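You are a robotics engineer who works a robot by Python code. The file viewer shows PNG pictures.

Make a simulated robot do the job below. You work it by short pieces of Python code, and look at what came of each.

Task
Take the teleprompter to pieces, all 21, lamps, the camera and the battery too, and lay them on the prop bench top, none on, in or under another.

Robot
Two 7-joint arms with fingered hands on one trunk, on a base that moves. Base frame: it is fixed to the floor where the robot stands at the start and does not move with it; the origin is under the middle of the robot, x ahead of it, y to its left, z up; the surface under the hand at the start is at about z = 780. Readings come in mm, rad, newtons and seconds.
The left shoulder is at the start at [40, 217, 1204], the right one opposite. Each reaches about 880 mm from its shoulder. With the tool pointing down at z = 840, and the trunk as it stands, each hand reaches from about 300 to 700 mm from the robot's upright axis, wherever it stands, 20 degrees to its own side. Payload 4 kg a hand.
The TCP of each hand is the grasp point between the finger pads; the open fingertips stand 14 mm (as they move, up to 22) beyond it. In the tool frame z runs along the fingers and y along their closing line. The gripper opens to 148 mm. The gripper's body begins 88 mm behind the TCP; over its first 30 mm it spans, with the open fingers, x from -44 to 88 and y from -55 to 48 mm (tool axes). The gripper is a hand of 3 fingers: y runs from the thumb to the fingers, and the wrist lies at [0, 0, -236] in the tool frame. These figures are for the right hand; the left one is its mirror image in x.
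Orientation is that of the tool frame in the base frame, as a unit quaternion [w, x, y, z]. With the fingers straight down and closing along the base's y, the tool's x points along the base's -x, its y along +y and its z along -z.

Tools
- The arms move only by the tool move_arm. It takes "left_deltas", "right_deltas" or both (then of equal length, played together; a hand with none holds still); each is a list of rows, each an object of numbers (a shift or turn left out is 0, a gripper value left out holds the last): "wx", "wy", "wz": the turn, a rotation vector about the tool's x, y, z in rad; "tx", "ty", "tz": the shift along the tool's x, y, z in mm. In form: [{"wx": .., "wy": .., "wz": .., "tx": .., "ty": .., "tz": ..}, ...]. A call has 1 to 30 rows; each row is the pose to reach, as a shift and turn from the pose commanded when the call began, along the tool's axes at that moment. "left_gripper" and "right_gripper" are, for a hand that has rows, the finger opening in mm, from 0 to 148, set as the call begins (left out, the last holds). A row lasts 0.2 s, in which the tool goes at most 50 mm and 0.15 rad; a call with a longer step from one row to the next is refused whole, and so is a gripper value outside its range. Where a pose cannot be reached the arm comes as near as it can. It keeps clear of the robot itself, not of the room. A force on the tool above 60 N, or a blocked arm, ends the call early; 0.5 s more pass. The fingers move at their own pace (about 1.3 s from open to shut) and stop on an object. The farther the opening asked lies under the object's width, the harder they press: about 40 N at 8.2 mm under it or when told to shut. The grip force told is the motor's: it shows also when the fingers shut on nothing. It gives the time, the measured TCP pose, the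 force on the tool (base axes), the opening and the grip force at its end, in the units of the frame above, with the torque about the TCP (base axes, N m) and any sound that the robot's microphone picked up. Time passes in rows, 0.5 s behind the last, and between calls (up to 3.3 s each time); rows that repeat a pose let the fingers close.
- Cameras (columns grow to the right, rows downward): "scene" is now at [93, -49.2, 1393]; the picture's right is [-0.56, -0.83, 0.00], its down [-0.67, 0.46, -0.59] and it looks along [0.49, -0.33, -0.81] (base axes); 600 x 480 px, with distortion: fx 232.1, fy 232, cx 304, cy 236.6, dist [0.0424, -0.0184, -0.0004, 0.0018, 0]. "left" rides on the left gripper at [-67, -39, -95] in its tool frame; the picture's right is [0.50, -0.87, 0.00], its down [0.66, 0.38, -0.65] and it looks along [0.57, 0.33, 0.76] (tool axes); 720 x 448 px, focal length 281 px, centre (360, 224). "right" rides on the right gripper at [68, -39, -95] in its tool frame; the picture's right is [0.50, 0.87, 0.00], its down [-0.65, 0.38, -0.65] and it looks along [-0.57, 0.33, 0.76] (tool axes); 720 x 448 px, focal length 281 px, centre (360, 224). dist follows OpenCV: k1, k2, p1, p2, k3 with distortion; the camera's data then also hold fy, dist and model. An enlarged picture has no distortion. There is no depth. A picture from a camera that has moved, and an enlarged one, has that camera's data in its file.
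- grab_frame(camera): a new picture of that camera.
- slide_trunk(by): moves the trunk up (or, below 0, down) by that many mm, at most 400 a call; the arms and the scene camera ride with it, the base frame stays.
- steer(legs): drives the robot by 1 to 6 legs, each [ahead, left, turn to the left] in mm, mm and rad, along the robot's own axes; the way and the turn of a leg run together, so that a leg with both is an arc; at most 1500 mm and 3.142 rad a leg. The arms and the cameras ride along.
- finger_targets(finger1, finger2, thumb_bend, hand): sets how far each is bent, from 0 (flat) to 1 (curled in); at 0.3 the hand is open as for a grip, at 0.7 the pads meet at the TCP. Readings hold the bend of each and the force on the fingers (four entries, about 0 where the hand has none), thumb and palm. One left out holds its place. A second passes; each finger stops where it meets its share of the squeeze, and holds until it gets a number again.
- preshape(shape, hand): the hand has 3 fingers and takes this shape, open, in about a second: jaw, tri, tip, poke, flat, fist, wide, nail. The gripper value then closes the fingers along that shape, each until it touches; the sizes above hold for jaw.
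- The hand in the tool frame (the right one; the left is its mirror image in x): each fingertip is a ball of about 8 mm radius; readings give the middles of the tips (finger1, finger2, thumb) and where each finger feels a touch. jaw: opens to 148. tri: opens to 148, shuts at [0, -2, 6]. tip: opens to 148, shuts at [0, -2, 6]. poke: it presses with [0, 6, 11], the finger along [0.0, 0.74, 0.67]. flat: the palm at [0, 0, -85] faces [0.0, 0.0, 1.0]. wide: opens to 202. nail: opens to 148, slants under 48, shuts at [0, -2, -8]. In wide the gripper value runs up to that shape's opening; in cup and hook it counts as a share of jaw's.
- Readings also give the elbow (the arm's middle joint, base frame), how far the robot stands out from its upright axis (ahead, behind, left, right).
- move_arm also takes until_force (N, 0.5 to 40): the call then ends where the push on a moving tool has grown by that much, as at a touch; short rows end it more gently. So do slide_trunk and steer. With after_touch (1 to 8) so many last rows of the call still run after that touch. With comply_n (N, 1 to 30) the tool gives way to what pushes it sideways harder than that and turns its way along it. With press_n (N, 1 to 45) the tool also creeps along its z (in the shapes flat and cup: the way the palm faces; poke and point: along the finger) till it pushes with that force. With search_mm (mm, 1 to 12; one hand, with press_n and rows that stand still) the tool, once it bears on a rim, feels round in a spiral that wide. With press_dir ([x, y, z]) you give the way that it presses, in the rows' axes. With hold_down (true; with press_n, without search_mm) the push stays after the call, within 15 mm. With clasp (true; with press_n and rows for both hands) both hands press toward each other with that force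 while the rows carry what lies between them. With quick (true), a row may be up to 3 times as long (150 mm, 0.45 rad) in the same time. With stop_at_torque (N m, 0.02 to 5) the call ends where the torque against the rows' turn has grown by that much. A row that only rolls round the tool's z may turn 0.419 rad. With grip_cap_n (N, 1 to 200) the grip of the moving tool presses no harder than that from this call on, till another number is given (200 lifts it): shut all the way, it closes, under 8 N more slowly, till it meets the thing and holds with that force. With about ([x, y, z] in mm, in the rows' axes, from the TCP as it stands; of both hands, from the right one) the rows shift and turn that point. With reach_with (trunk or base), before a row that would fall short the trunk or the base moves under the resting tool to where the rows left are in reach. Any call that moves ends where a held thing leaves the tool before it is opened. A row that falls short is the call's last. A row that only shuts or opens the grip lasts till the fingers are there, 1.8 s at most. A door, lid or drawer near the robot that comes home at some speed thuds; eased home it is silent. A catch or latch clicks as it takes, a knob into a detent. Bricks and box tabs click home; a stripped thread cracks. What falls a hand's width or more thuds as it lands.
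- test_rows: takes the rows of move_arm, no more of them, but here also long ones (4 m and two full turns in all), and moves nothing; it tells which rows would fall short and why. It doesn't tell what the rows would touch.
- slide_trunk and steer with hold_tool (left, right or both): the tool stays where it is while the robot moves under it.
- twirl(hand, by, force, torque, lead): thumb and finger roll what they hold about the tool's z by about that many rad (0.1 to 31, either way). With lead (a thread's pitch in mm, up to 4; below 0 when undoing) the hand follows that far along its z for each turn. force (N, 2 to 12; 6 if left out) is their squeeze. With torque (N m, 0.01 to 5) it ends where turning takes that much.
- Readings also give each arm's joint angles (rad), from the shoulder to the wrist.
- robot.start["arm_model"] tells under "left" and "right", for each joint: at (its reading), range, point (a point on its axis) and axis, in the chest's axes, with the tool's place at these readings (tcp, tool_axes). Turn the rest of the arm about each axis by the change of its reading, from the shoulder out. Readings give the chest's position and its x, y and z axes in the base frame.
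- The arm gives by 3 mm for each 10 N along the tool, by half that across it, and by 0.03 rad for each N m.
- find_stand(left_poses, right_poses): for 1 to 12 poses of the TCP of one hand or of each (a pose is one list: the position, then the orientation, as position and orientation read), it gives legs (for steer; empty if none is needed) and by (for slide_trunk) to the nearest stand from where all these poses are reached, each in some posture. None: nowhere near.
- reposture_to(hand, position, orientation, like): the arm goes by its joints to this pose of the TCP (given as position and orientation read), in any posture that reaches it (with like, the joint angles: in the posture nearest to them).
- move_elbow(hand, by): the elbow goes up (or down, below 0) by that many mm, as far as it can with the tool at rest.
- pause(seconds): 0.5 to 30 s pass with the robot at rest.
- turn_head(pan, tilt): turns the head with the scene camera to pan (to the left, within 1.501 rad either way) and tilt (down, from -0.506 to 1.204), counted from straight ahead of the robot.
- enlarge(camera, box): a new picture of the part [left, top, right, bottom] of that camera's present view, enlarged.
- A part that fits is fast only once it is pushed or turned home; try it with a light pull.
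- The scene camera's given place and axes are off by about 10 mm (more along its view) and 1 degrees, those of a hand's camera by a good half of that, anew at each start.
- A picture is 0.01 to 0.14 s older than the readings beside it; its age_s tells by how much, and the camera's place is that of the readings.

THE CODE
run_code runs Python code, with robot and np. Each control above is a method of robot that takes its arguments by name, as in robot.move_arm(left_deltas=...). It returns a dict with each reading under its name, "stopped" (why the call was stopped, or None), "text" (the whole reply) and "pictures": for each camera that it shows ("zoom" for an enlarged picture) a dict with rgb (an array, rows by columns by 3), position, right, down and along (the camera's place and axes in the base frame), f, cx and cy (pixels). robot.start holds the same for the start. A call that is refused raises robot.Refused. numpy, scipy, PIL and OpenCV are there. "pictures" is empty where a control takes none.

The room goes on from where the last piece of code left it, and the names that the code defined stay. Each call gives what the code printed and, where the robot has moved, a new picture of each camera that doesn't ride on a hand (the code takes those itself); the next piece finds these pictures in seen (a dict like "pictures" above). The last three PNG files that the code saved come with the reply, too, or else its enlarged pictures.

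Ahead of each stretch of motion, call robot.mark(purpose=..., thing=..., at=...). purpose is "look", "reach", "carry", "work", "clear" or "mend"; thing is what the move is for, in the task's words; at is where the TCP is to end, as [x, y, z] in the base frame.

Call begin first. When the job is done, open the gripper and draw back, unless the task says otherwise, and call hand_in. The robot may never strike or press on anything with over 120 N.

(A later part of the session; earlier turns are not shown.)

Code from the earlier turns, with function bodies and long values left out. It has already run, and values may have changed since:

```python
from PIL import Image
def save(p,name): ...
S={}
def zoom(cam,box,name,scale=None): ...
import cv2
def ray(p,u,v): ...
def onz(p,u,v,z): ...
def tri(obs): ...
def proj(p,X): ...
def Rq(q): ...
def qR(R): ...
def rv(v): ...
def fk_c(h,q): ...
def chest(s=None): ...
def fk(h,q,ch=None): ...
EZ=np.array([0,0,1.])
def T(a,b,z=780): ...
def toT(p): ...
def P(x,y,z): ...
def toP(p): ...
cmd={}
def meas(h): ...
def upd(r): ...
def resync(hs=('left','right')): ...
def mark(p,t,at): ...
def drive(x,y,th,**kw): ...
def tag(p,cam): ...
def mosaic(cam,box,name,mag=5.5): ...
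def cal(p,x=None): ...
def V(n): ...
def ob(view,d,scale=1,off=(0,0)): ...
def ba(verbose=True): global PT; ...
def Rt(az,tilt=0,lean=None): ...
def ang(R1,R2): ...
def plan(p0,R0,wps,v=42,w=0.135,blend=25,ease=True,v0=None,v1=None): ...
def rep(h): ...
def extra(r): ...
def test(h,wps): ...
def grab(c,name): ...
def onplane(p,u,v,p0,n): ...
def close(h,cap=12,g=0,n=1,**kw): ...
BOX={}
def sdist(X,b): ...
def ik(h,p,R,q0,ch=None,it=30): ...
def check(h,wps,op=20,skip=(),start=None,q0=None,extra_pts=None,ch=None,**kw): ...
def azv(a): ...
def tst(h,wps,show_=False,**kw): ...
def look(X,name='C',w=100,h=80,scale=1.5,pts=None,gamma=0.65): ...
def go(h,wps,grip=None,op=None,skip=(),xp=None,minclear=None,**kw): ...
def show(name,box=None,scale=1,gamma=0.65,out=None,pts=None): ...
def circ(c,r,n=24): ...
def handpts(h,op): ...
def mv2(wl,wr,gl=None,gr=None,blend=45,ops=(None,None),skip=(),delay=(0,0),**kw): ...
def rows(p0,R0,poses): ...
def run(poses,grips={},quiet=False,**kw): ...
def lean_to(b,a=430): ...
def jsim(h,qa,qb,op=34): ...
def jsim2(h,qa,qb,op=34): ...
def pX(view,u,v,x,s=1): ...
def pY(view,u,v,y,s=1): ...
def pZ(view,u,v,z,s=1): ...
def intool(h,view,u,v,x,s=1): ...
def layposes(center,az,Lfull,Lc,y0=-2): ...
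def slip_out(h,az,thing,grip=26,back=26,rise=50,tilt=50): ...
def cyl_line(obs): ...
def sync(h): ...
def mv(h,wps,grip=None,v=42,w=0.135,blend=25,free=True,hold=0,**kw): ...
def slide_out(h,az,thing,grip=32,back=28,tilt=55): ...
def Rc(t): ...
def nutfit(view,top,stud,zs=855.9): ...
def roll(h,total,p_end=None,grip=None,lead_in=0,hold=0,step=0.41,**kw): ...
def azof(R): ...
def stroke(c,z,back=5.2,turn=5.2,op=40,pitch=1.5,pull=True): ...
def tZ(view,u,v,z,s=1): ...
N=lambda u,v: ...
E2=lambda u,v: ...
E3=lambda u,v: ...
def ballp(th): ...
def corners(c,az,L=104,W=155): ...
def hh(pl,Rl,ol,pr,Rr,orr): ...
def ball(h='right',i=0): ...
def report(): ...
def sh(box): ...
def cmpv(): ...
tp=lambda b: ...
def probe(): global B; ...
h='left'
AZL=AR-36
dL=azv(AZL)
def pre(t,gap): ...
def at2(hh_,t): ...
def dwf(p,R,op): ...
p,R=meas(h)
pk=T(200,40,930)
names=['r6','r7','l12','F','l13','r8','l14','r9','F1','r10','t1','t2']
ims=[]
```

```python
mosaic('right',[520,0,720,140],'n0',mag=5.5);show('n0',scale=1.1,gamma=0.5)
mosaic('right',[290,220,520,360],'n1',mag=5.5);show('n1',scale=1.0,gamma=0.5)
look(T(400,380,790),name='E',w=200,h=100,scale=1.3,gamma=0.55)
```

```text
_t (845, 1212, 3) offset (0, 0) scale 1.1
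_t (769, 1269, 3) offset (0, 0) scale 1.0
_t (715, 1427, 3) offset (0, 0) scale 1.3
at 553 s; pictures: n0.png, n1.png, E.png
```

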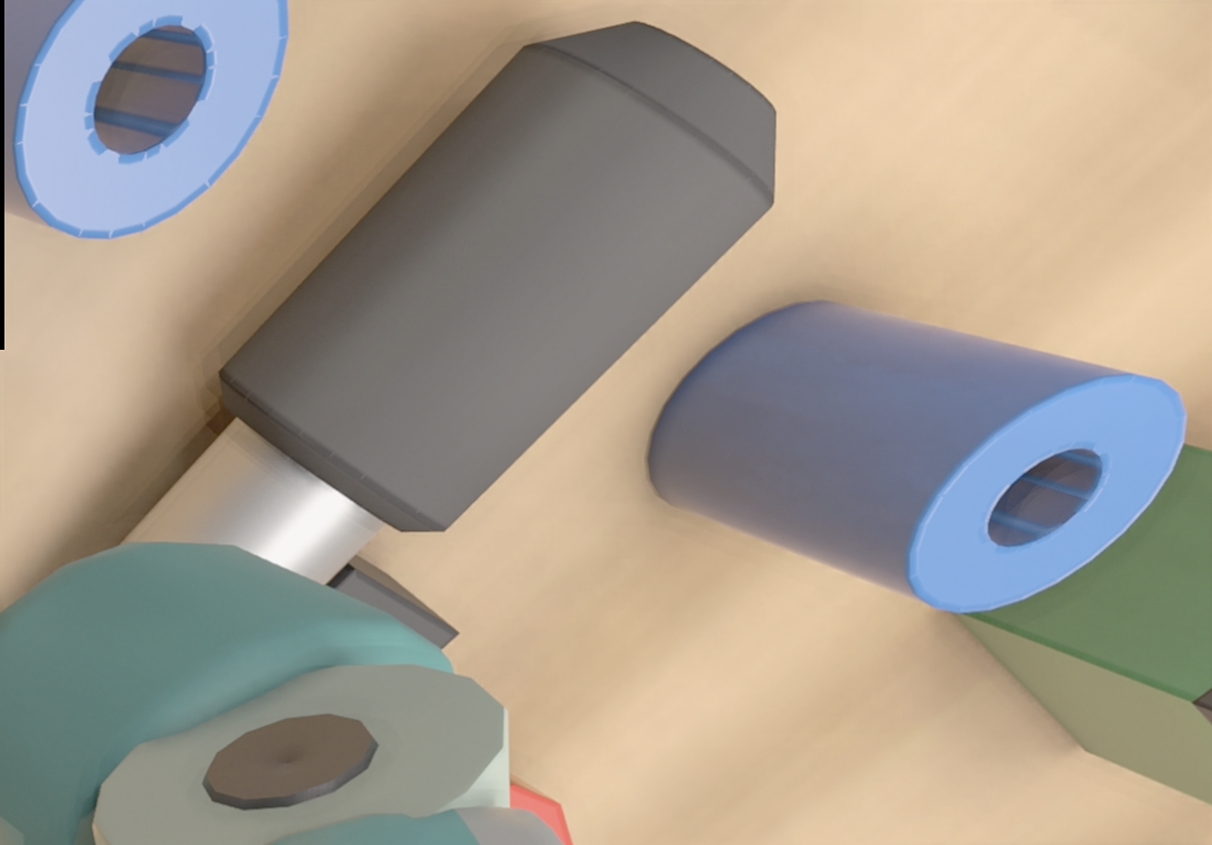

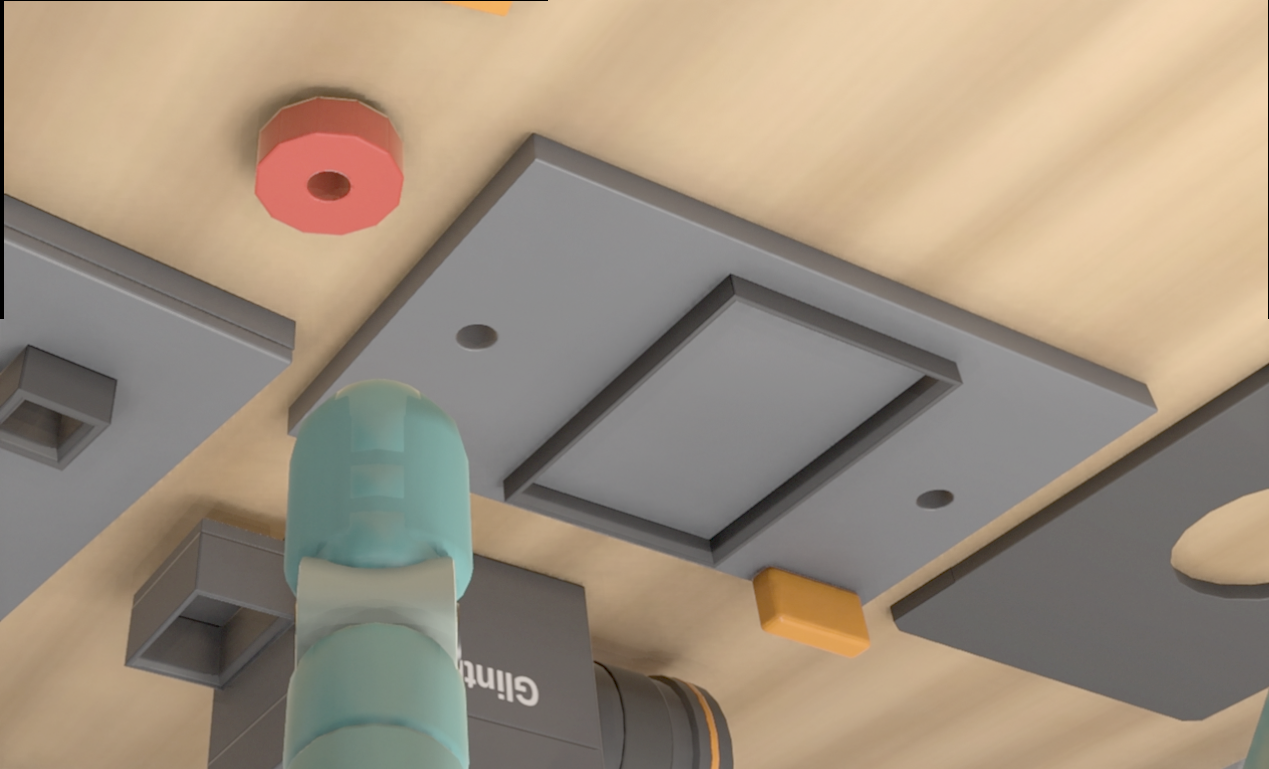

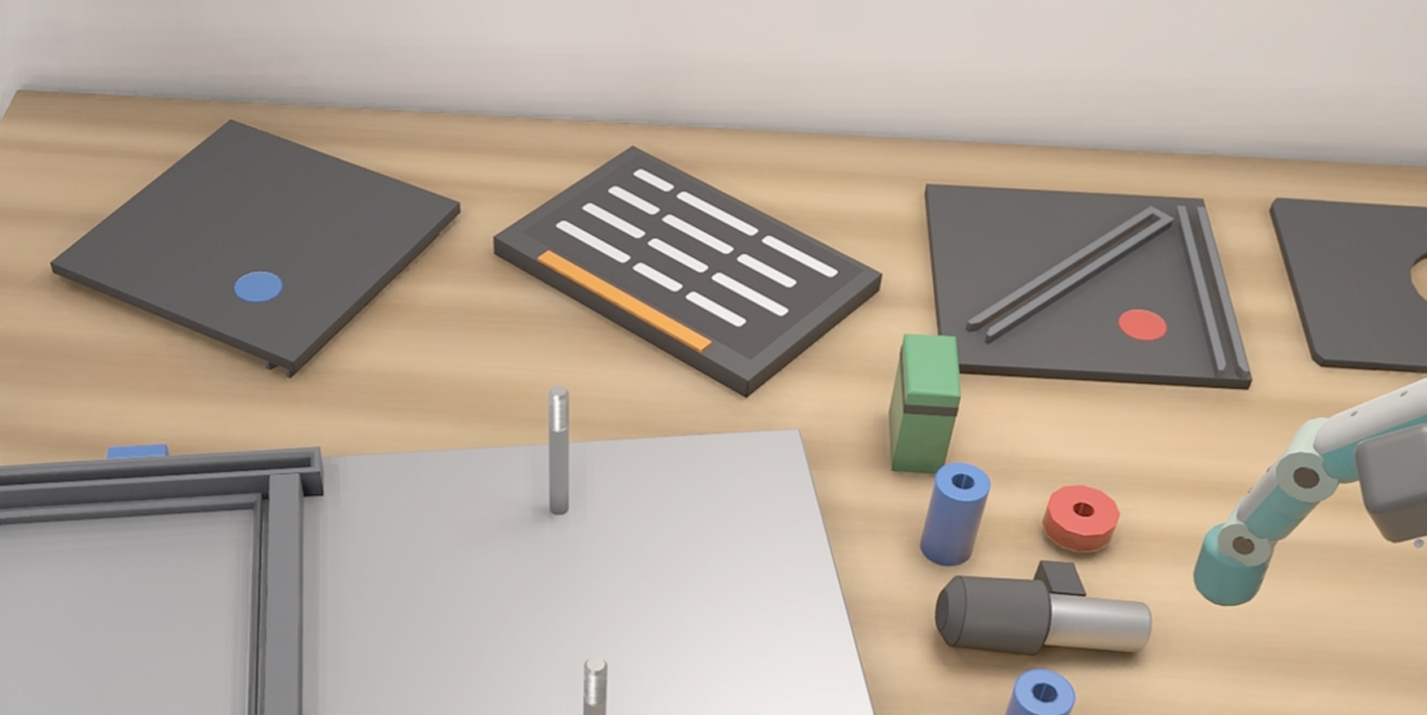

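```python
mark('clear','teleprompter pieces',meas('right')[0]+EZ*130)
r=robot.slide_trunk(by=130);upd(r);print(r['stopped'])
for hh_ in ('left','right'): cmd[hh_]=meas(hh_);rep(hh_)
grab('scene','scN')
mosaic('scene',[150,150,590,360],'C',mag=4);show('C',scale=0.95,gamma=0.6)
grab('right','r3');show('r3',scale=1.5)
```

```text
None
l P [ 129.2   39.  1058. ] T [198.9  40. ] err [0. 0. 0.] 0.000 F [0.5, -0.4, -1.1] M [-0.03, 0.0, -0.02] open 45.7 gf 0.1 [0.0, 0.0, 0.0, 0.0, 0.1, 0.0] t 555.6
r P [ -22.5 -507.3 1033.9] T [141.7 604.1] err [0. 0. 0.] 0.000 F [0.1, -0.6, 0.3] M [0.01, 0.01, 0.01] open 134.7 gf 0.0 [0.0, 0.0, 0.1, 0.1, 0.0, 0.0] t 555.6
_t (798, 1656, 3) offset (0, 0) scale 0.95
_t (672, 1080, 3) offset (0, 0) scale 1.5
at 556 s; pictures: scene, C.png, r3.png
```

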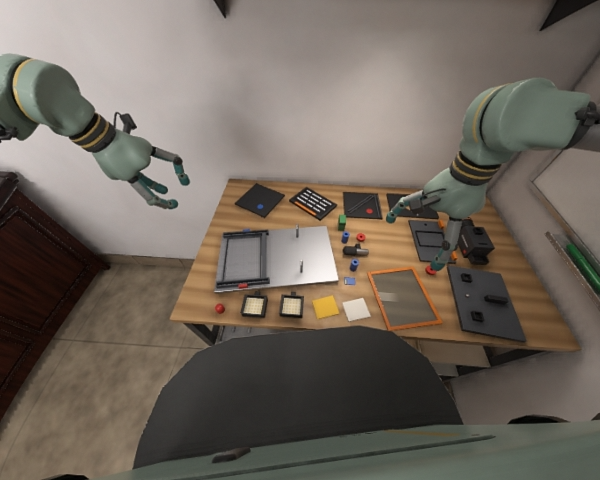

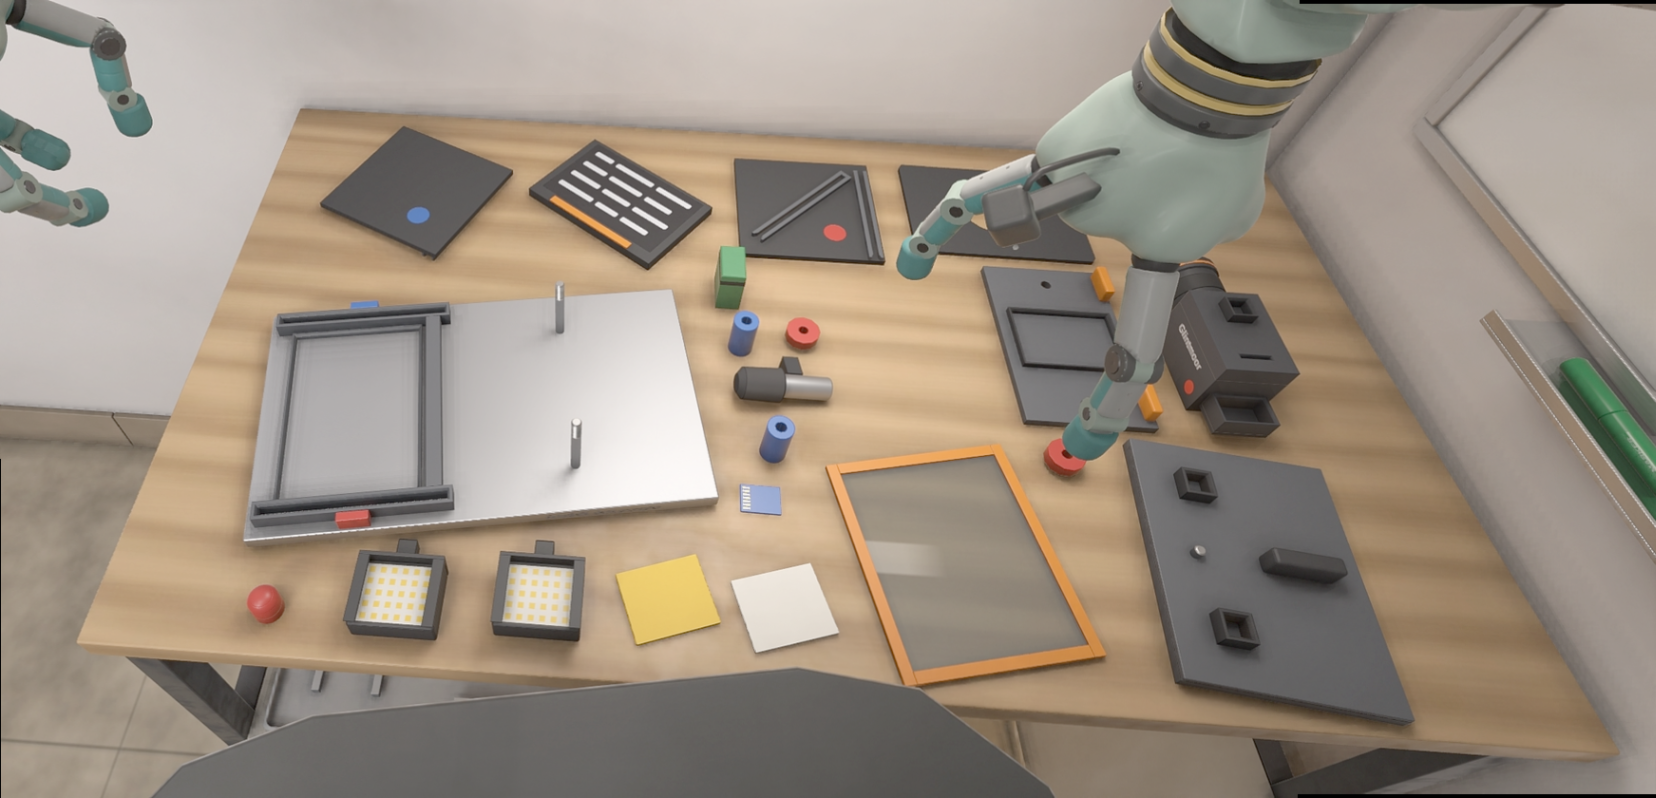

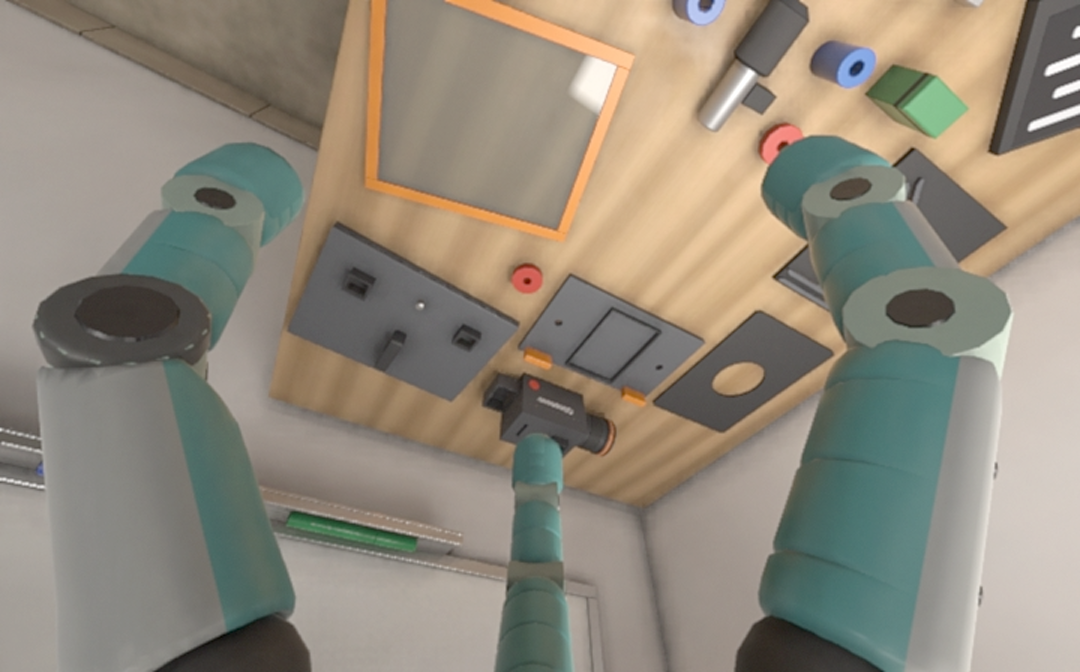

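Request:
hand_in()

```text
Handed in.
```

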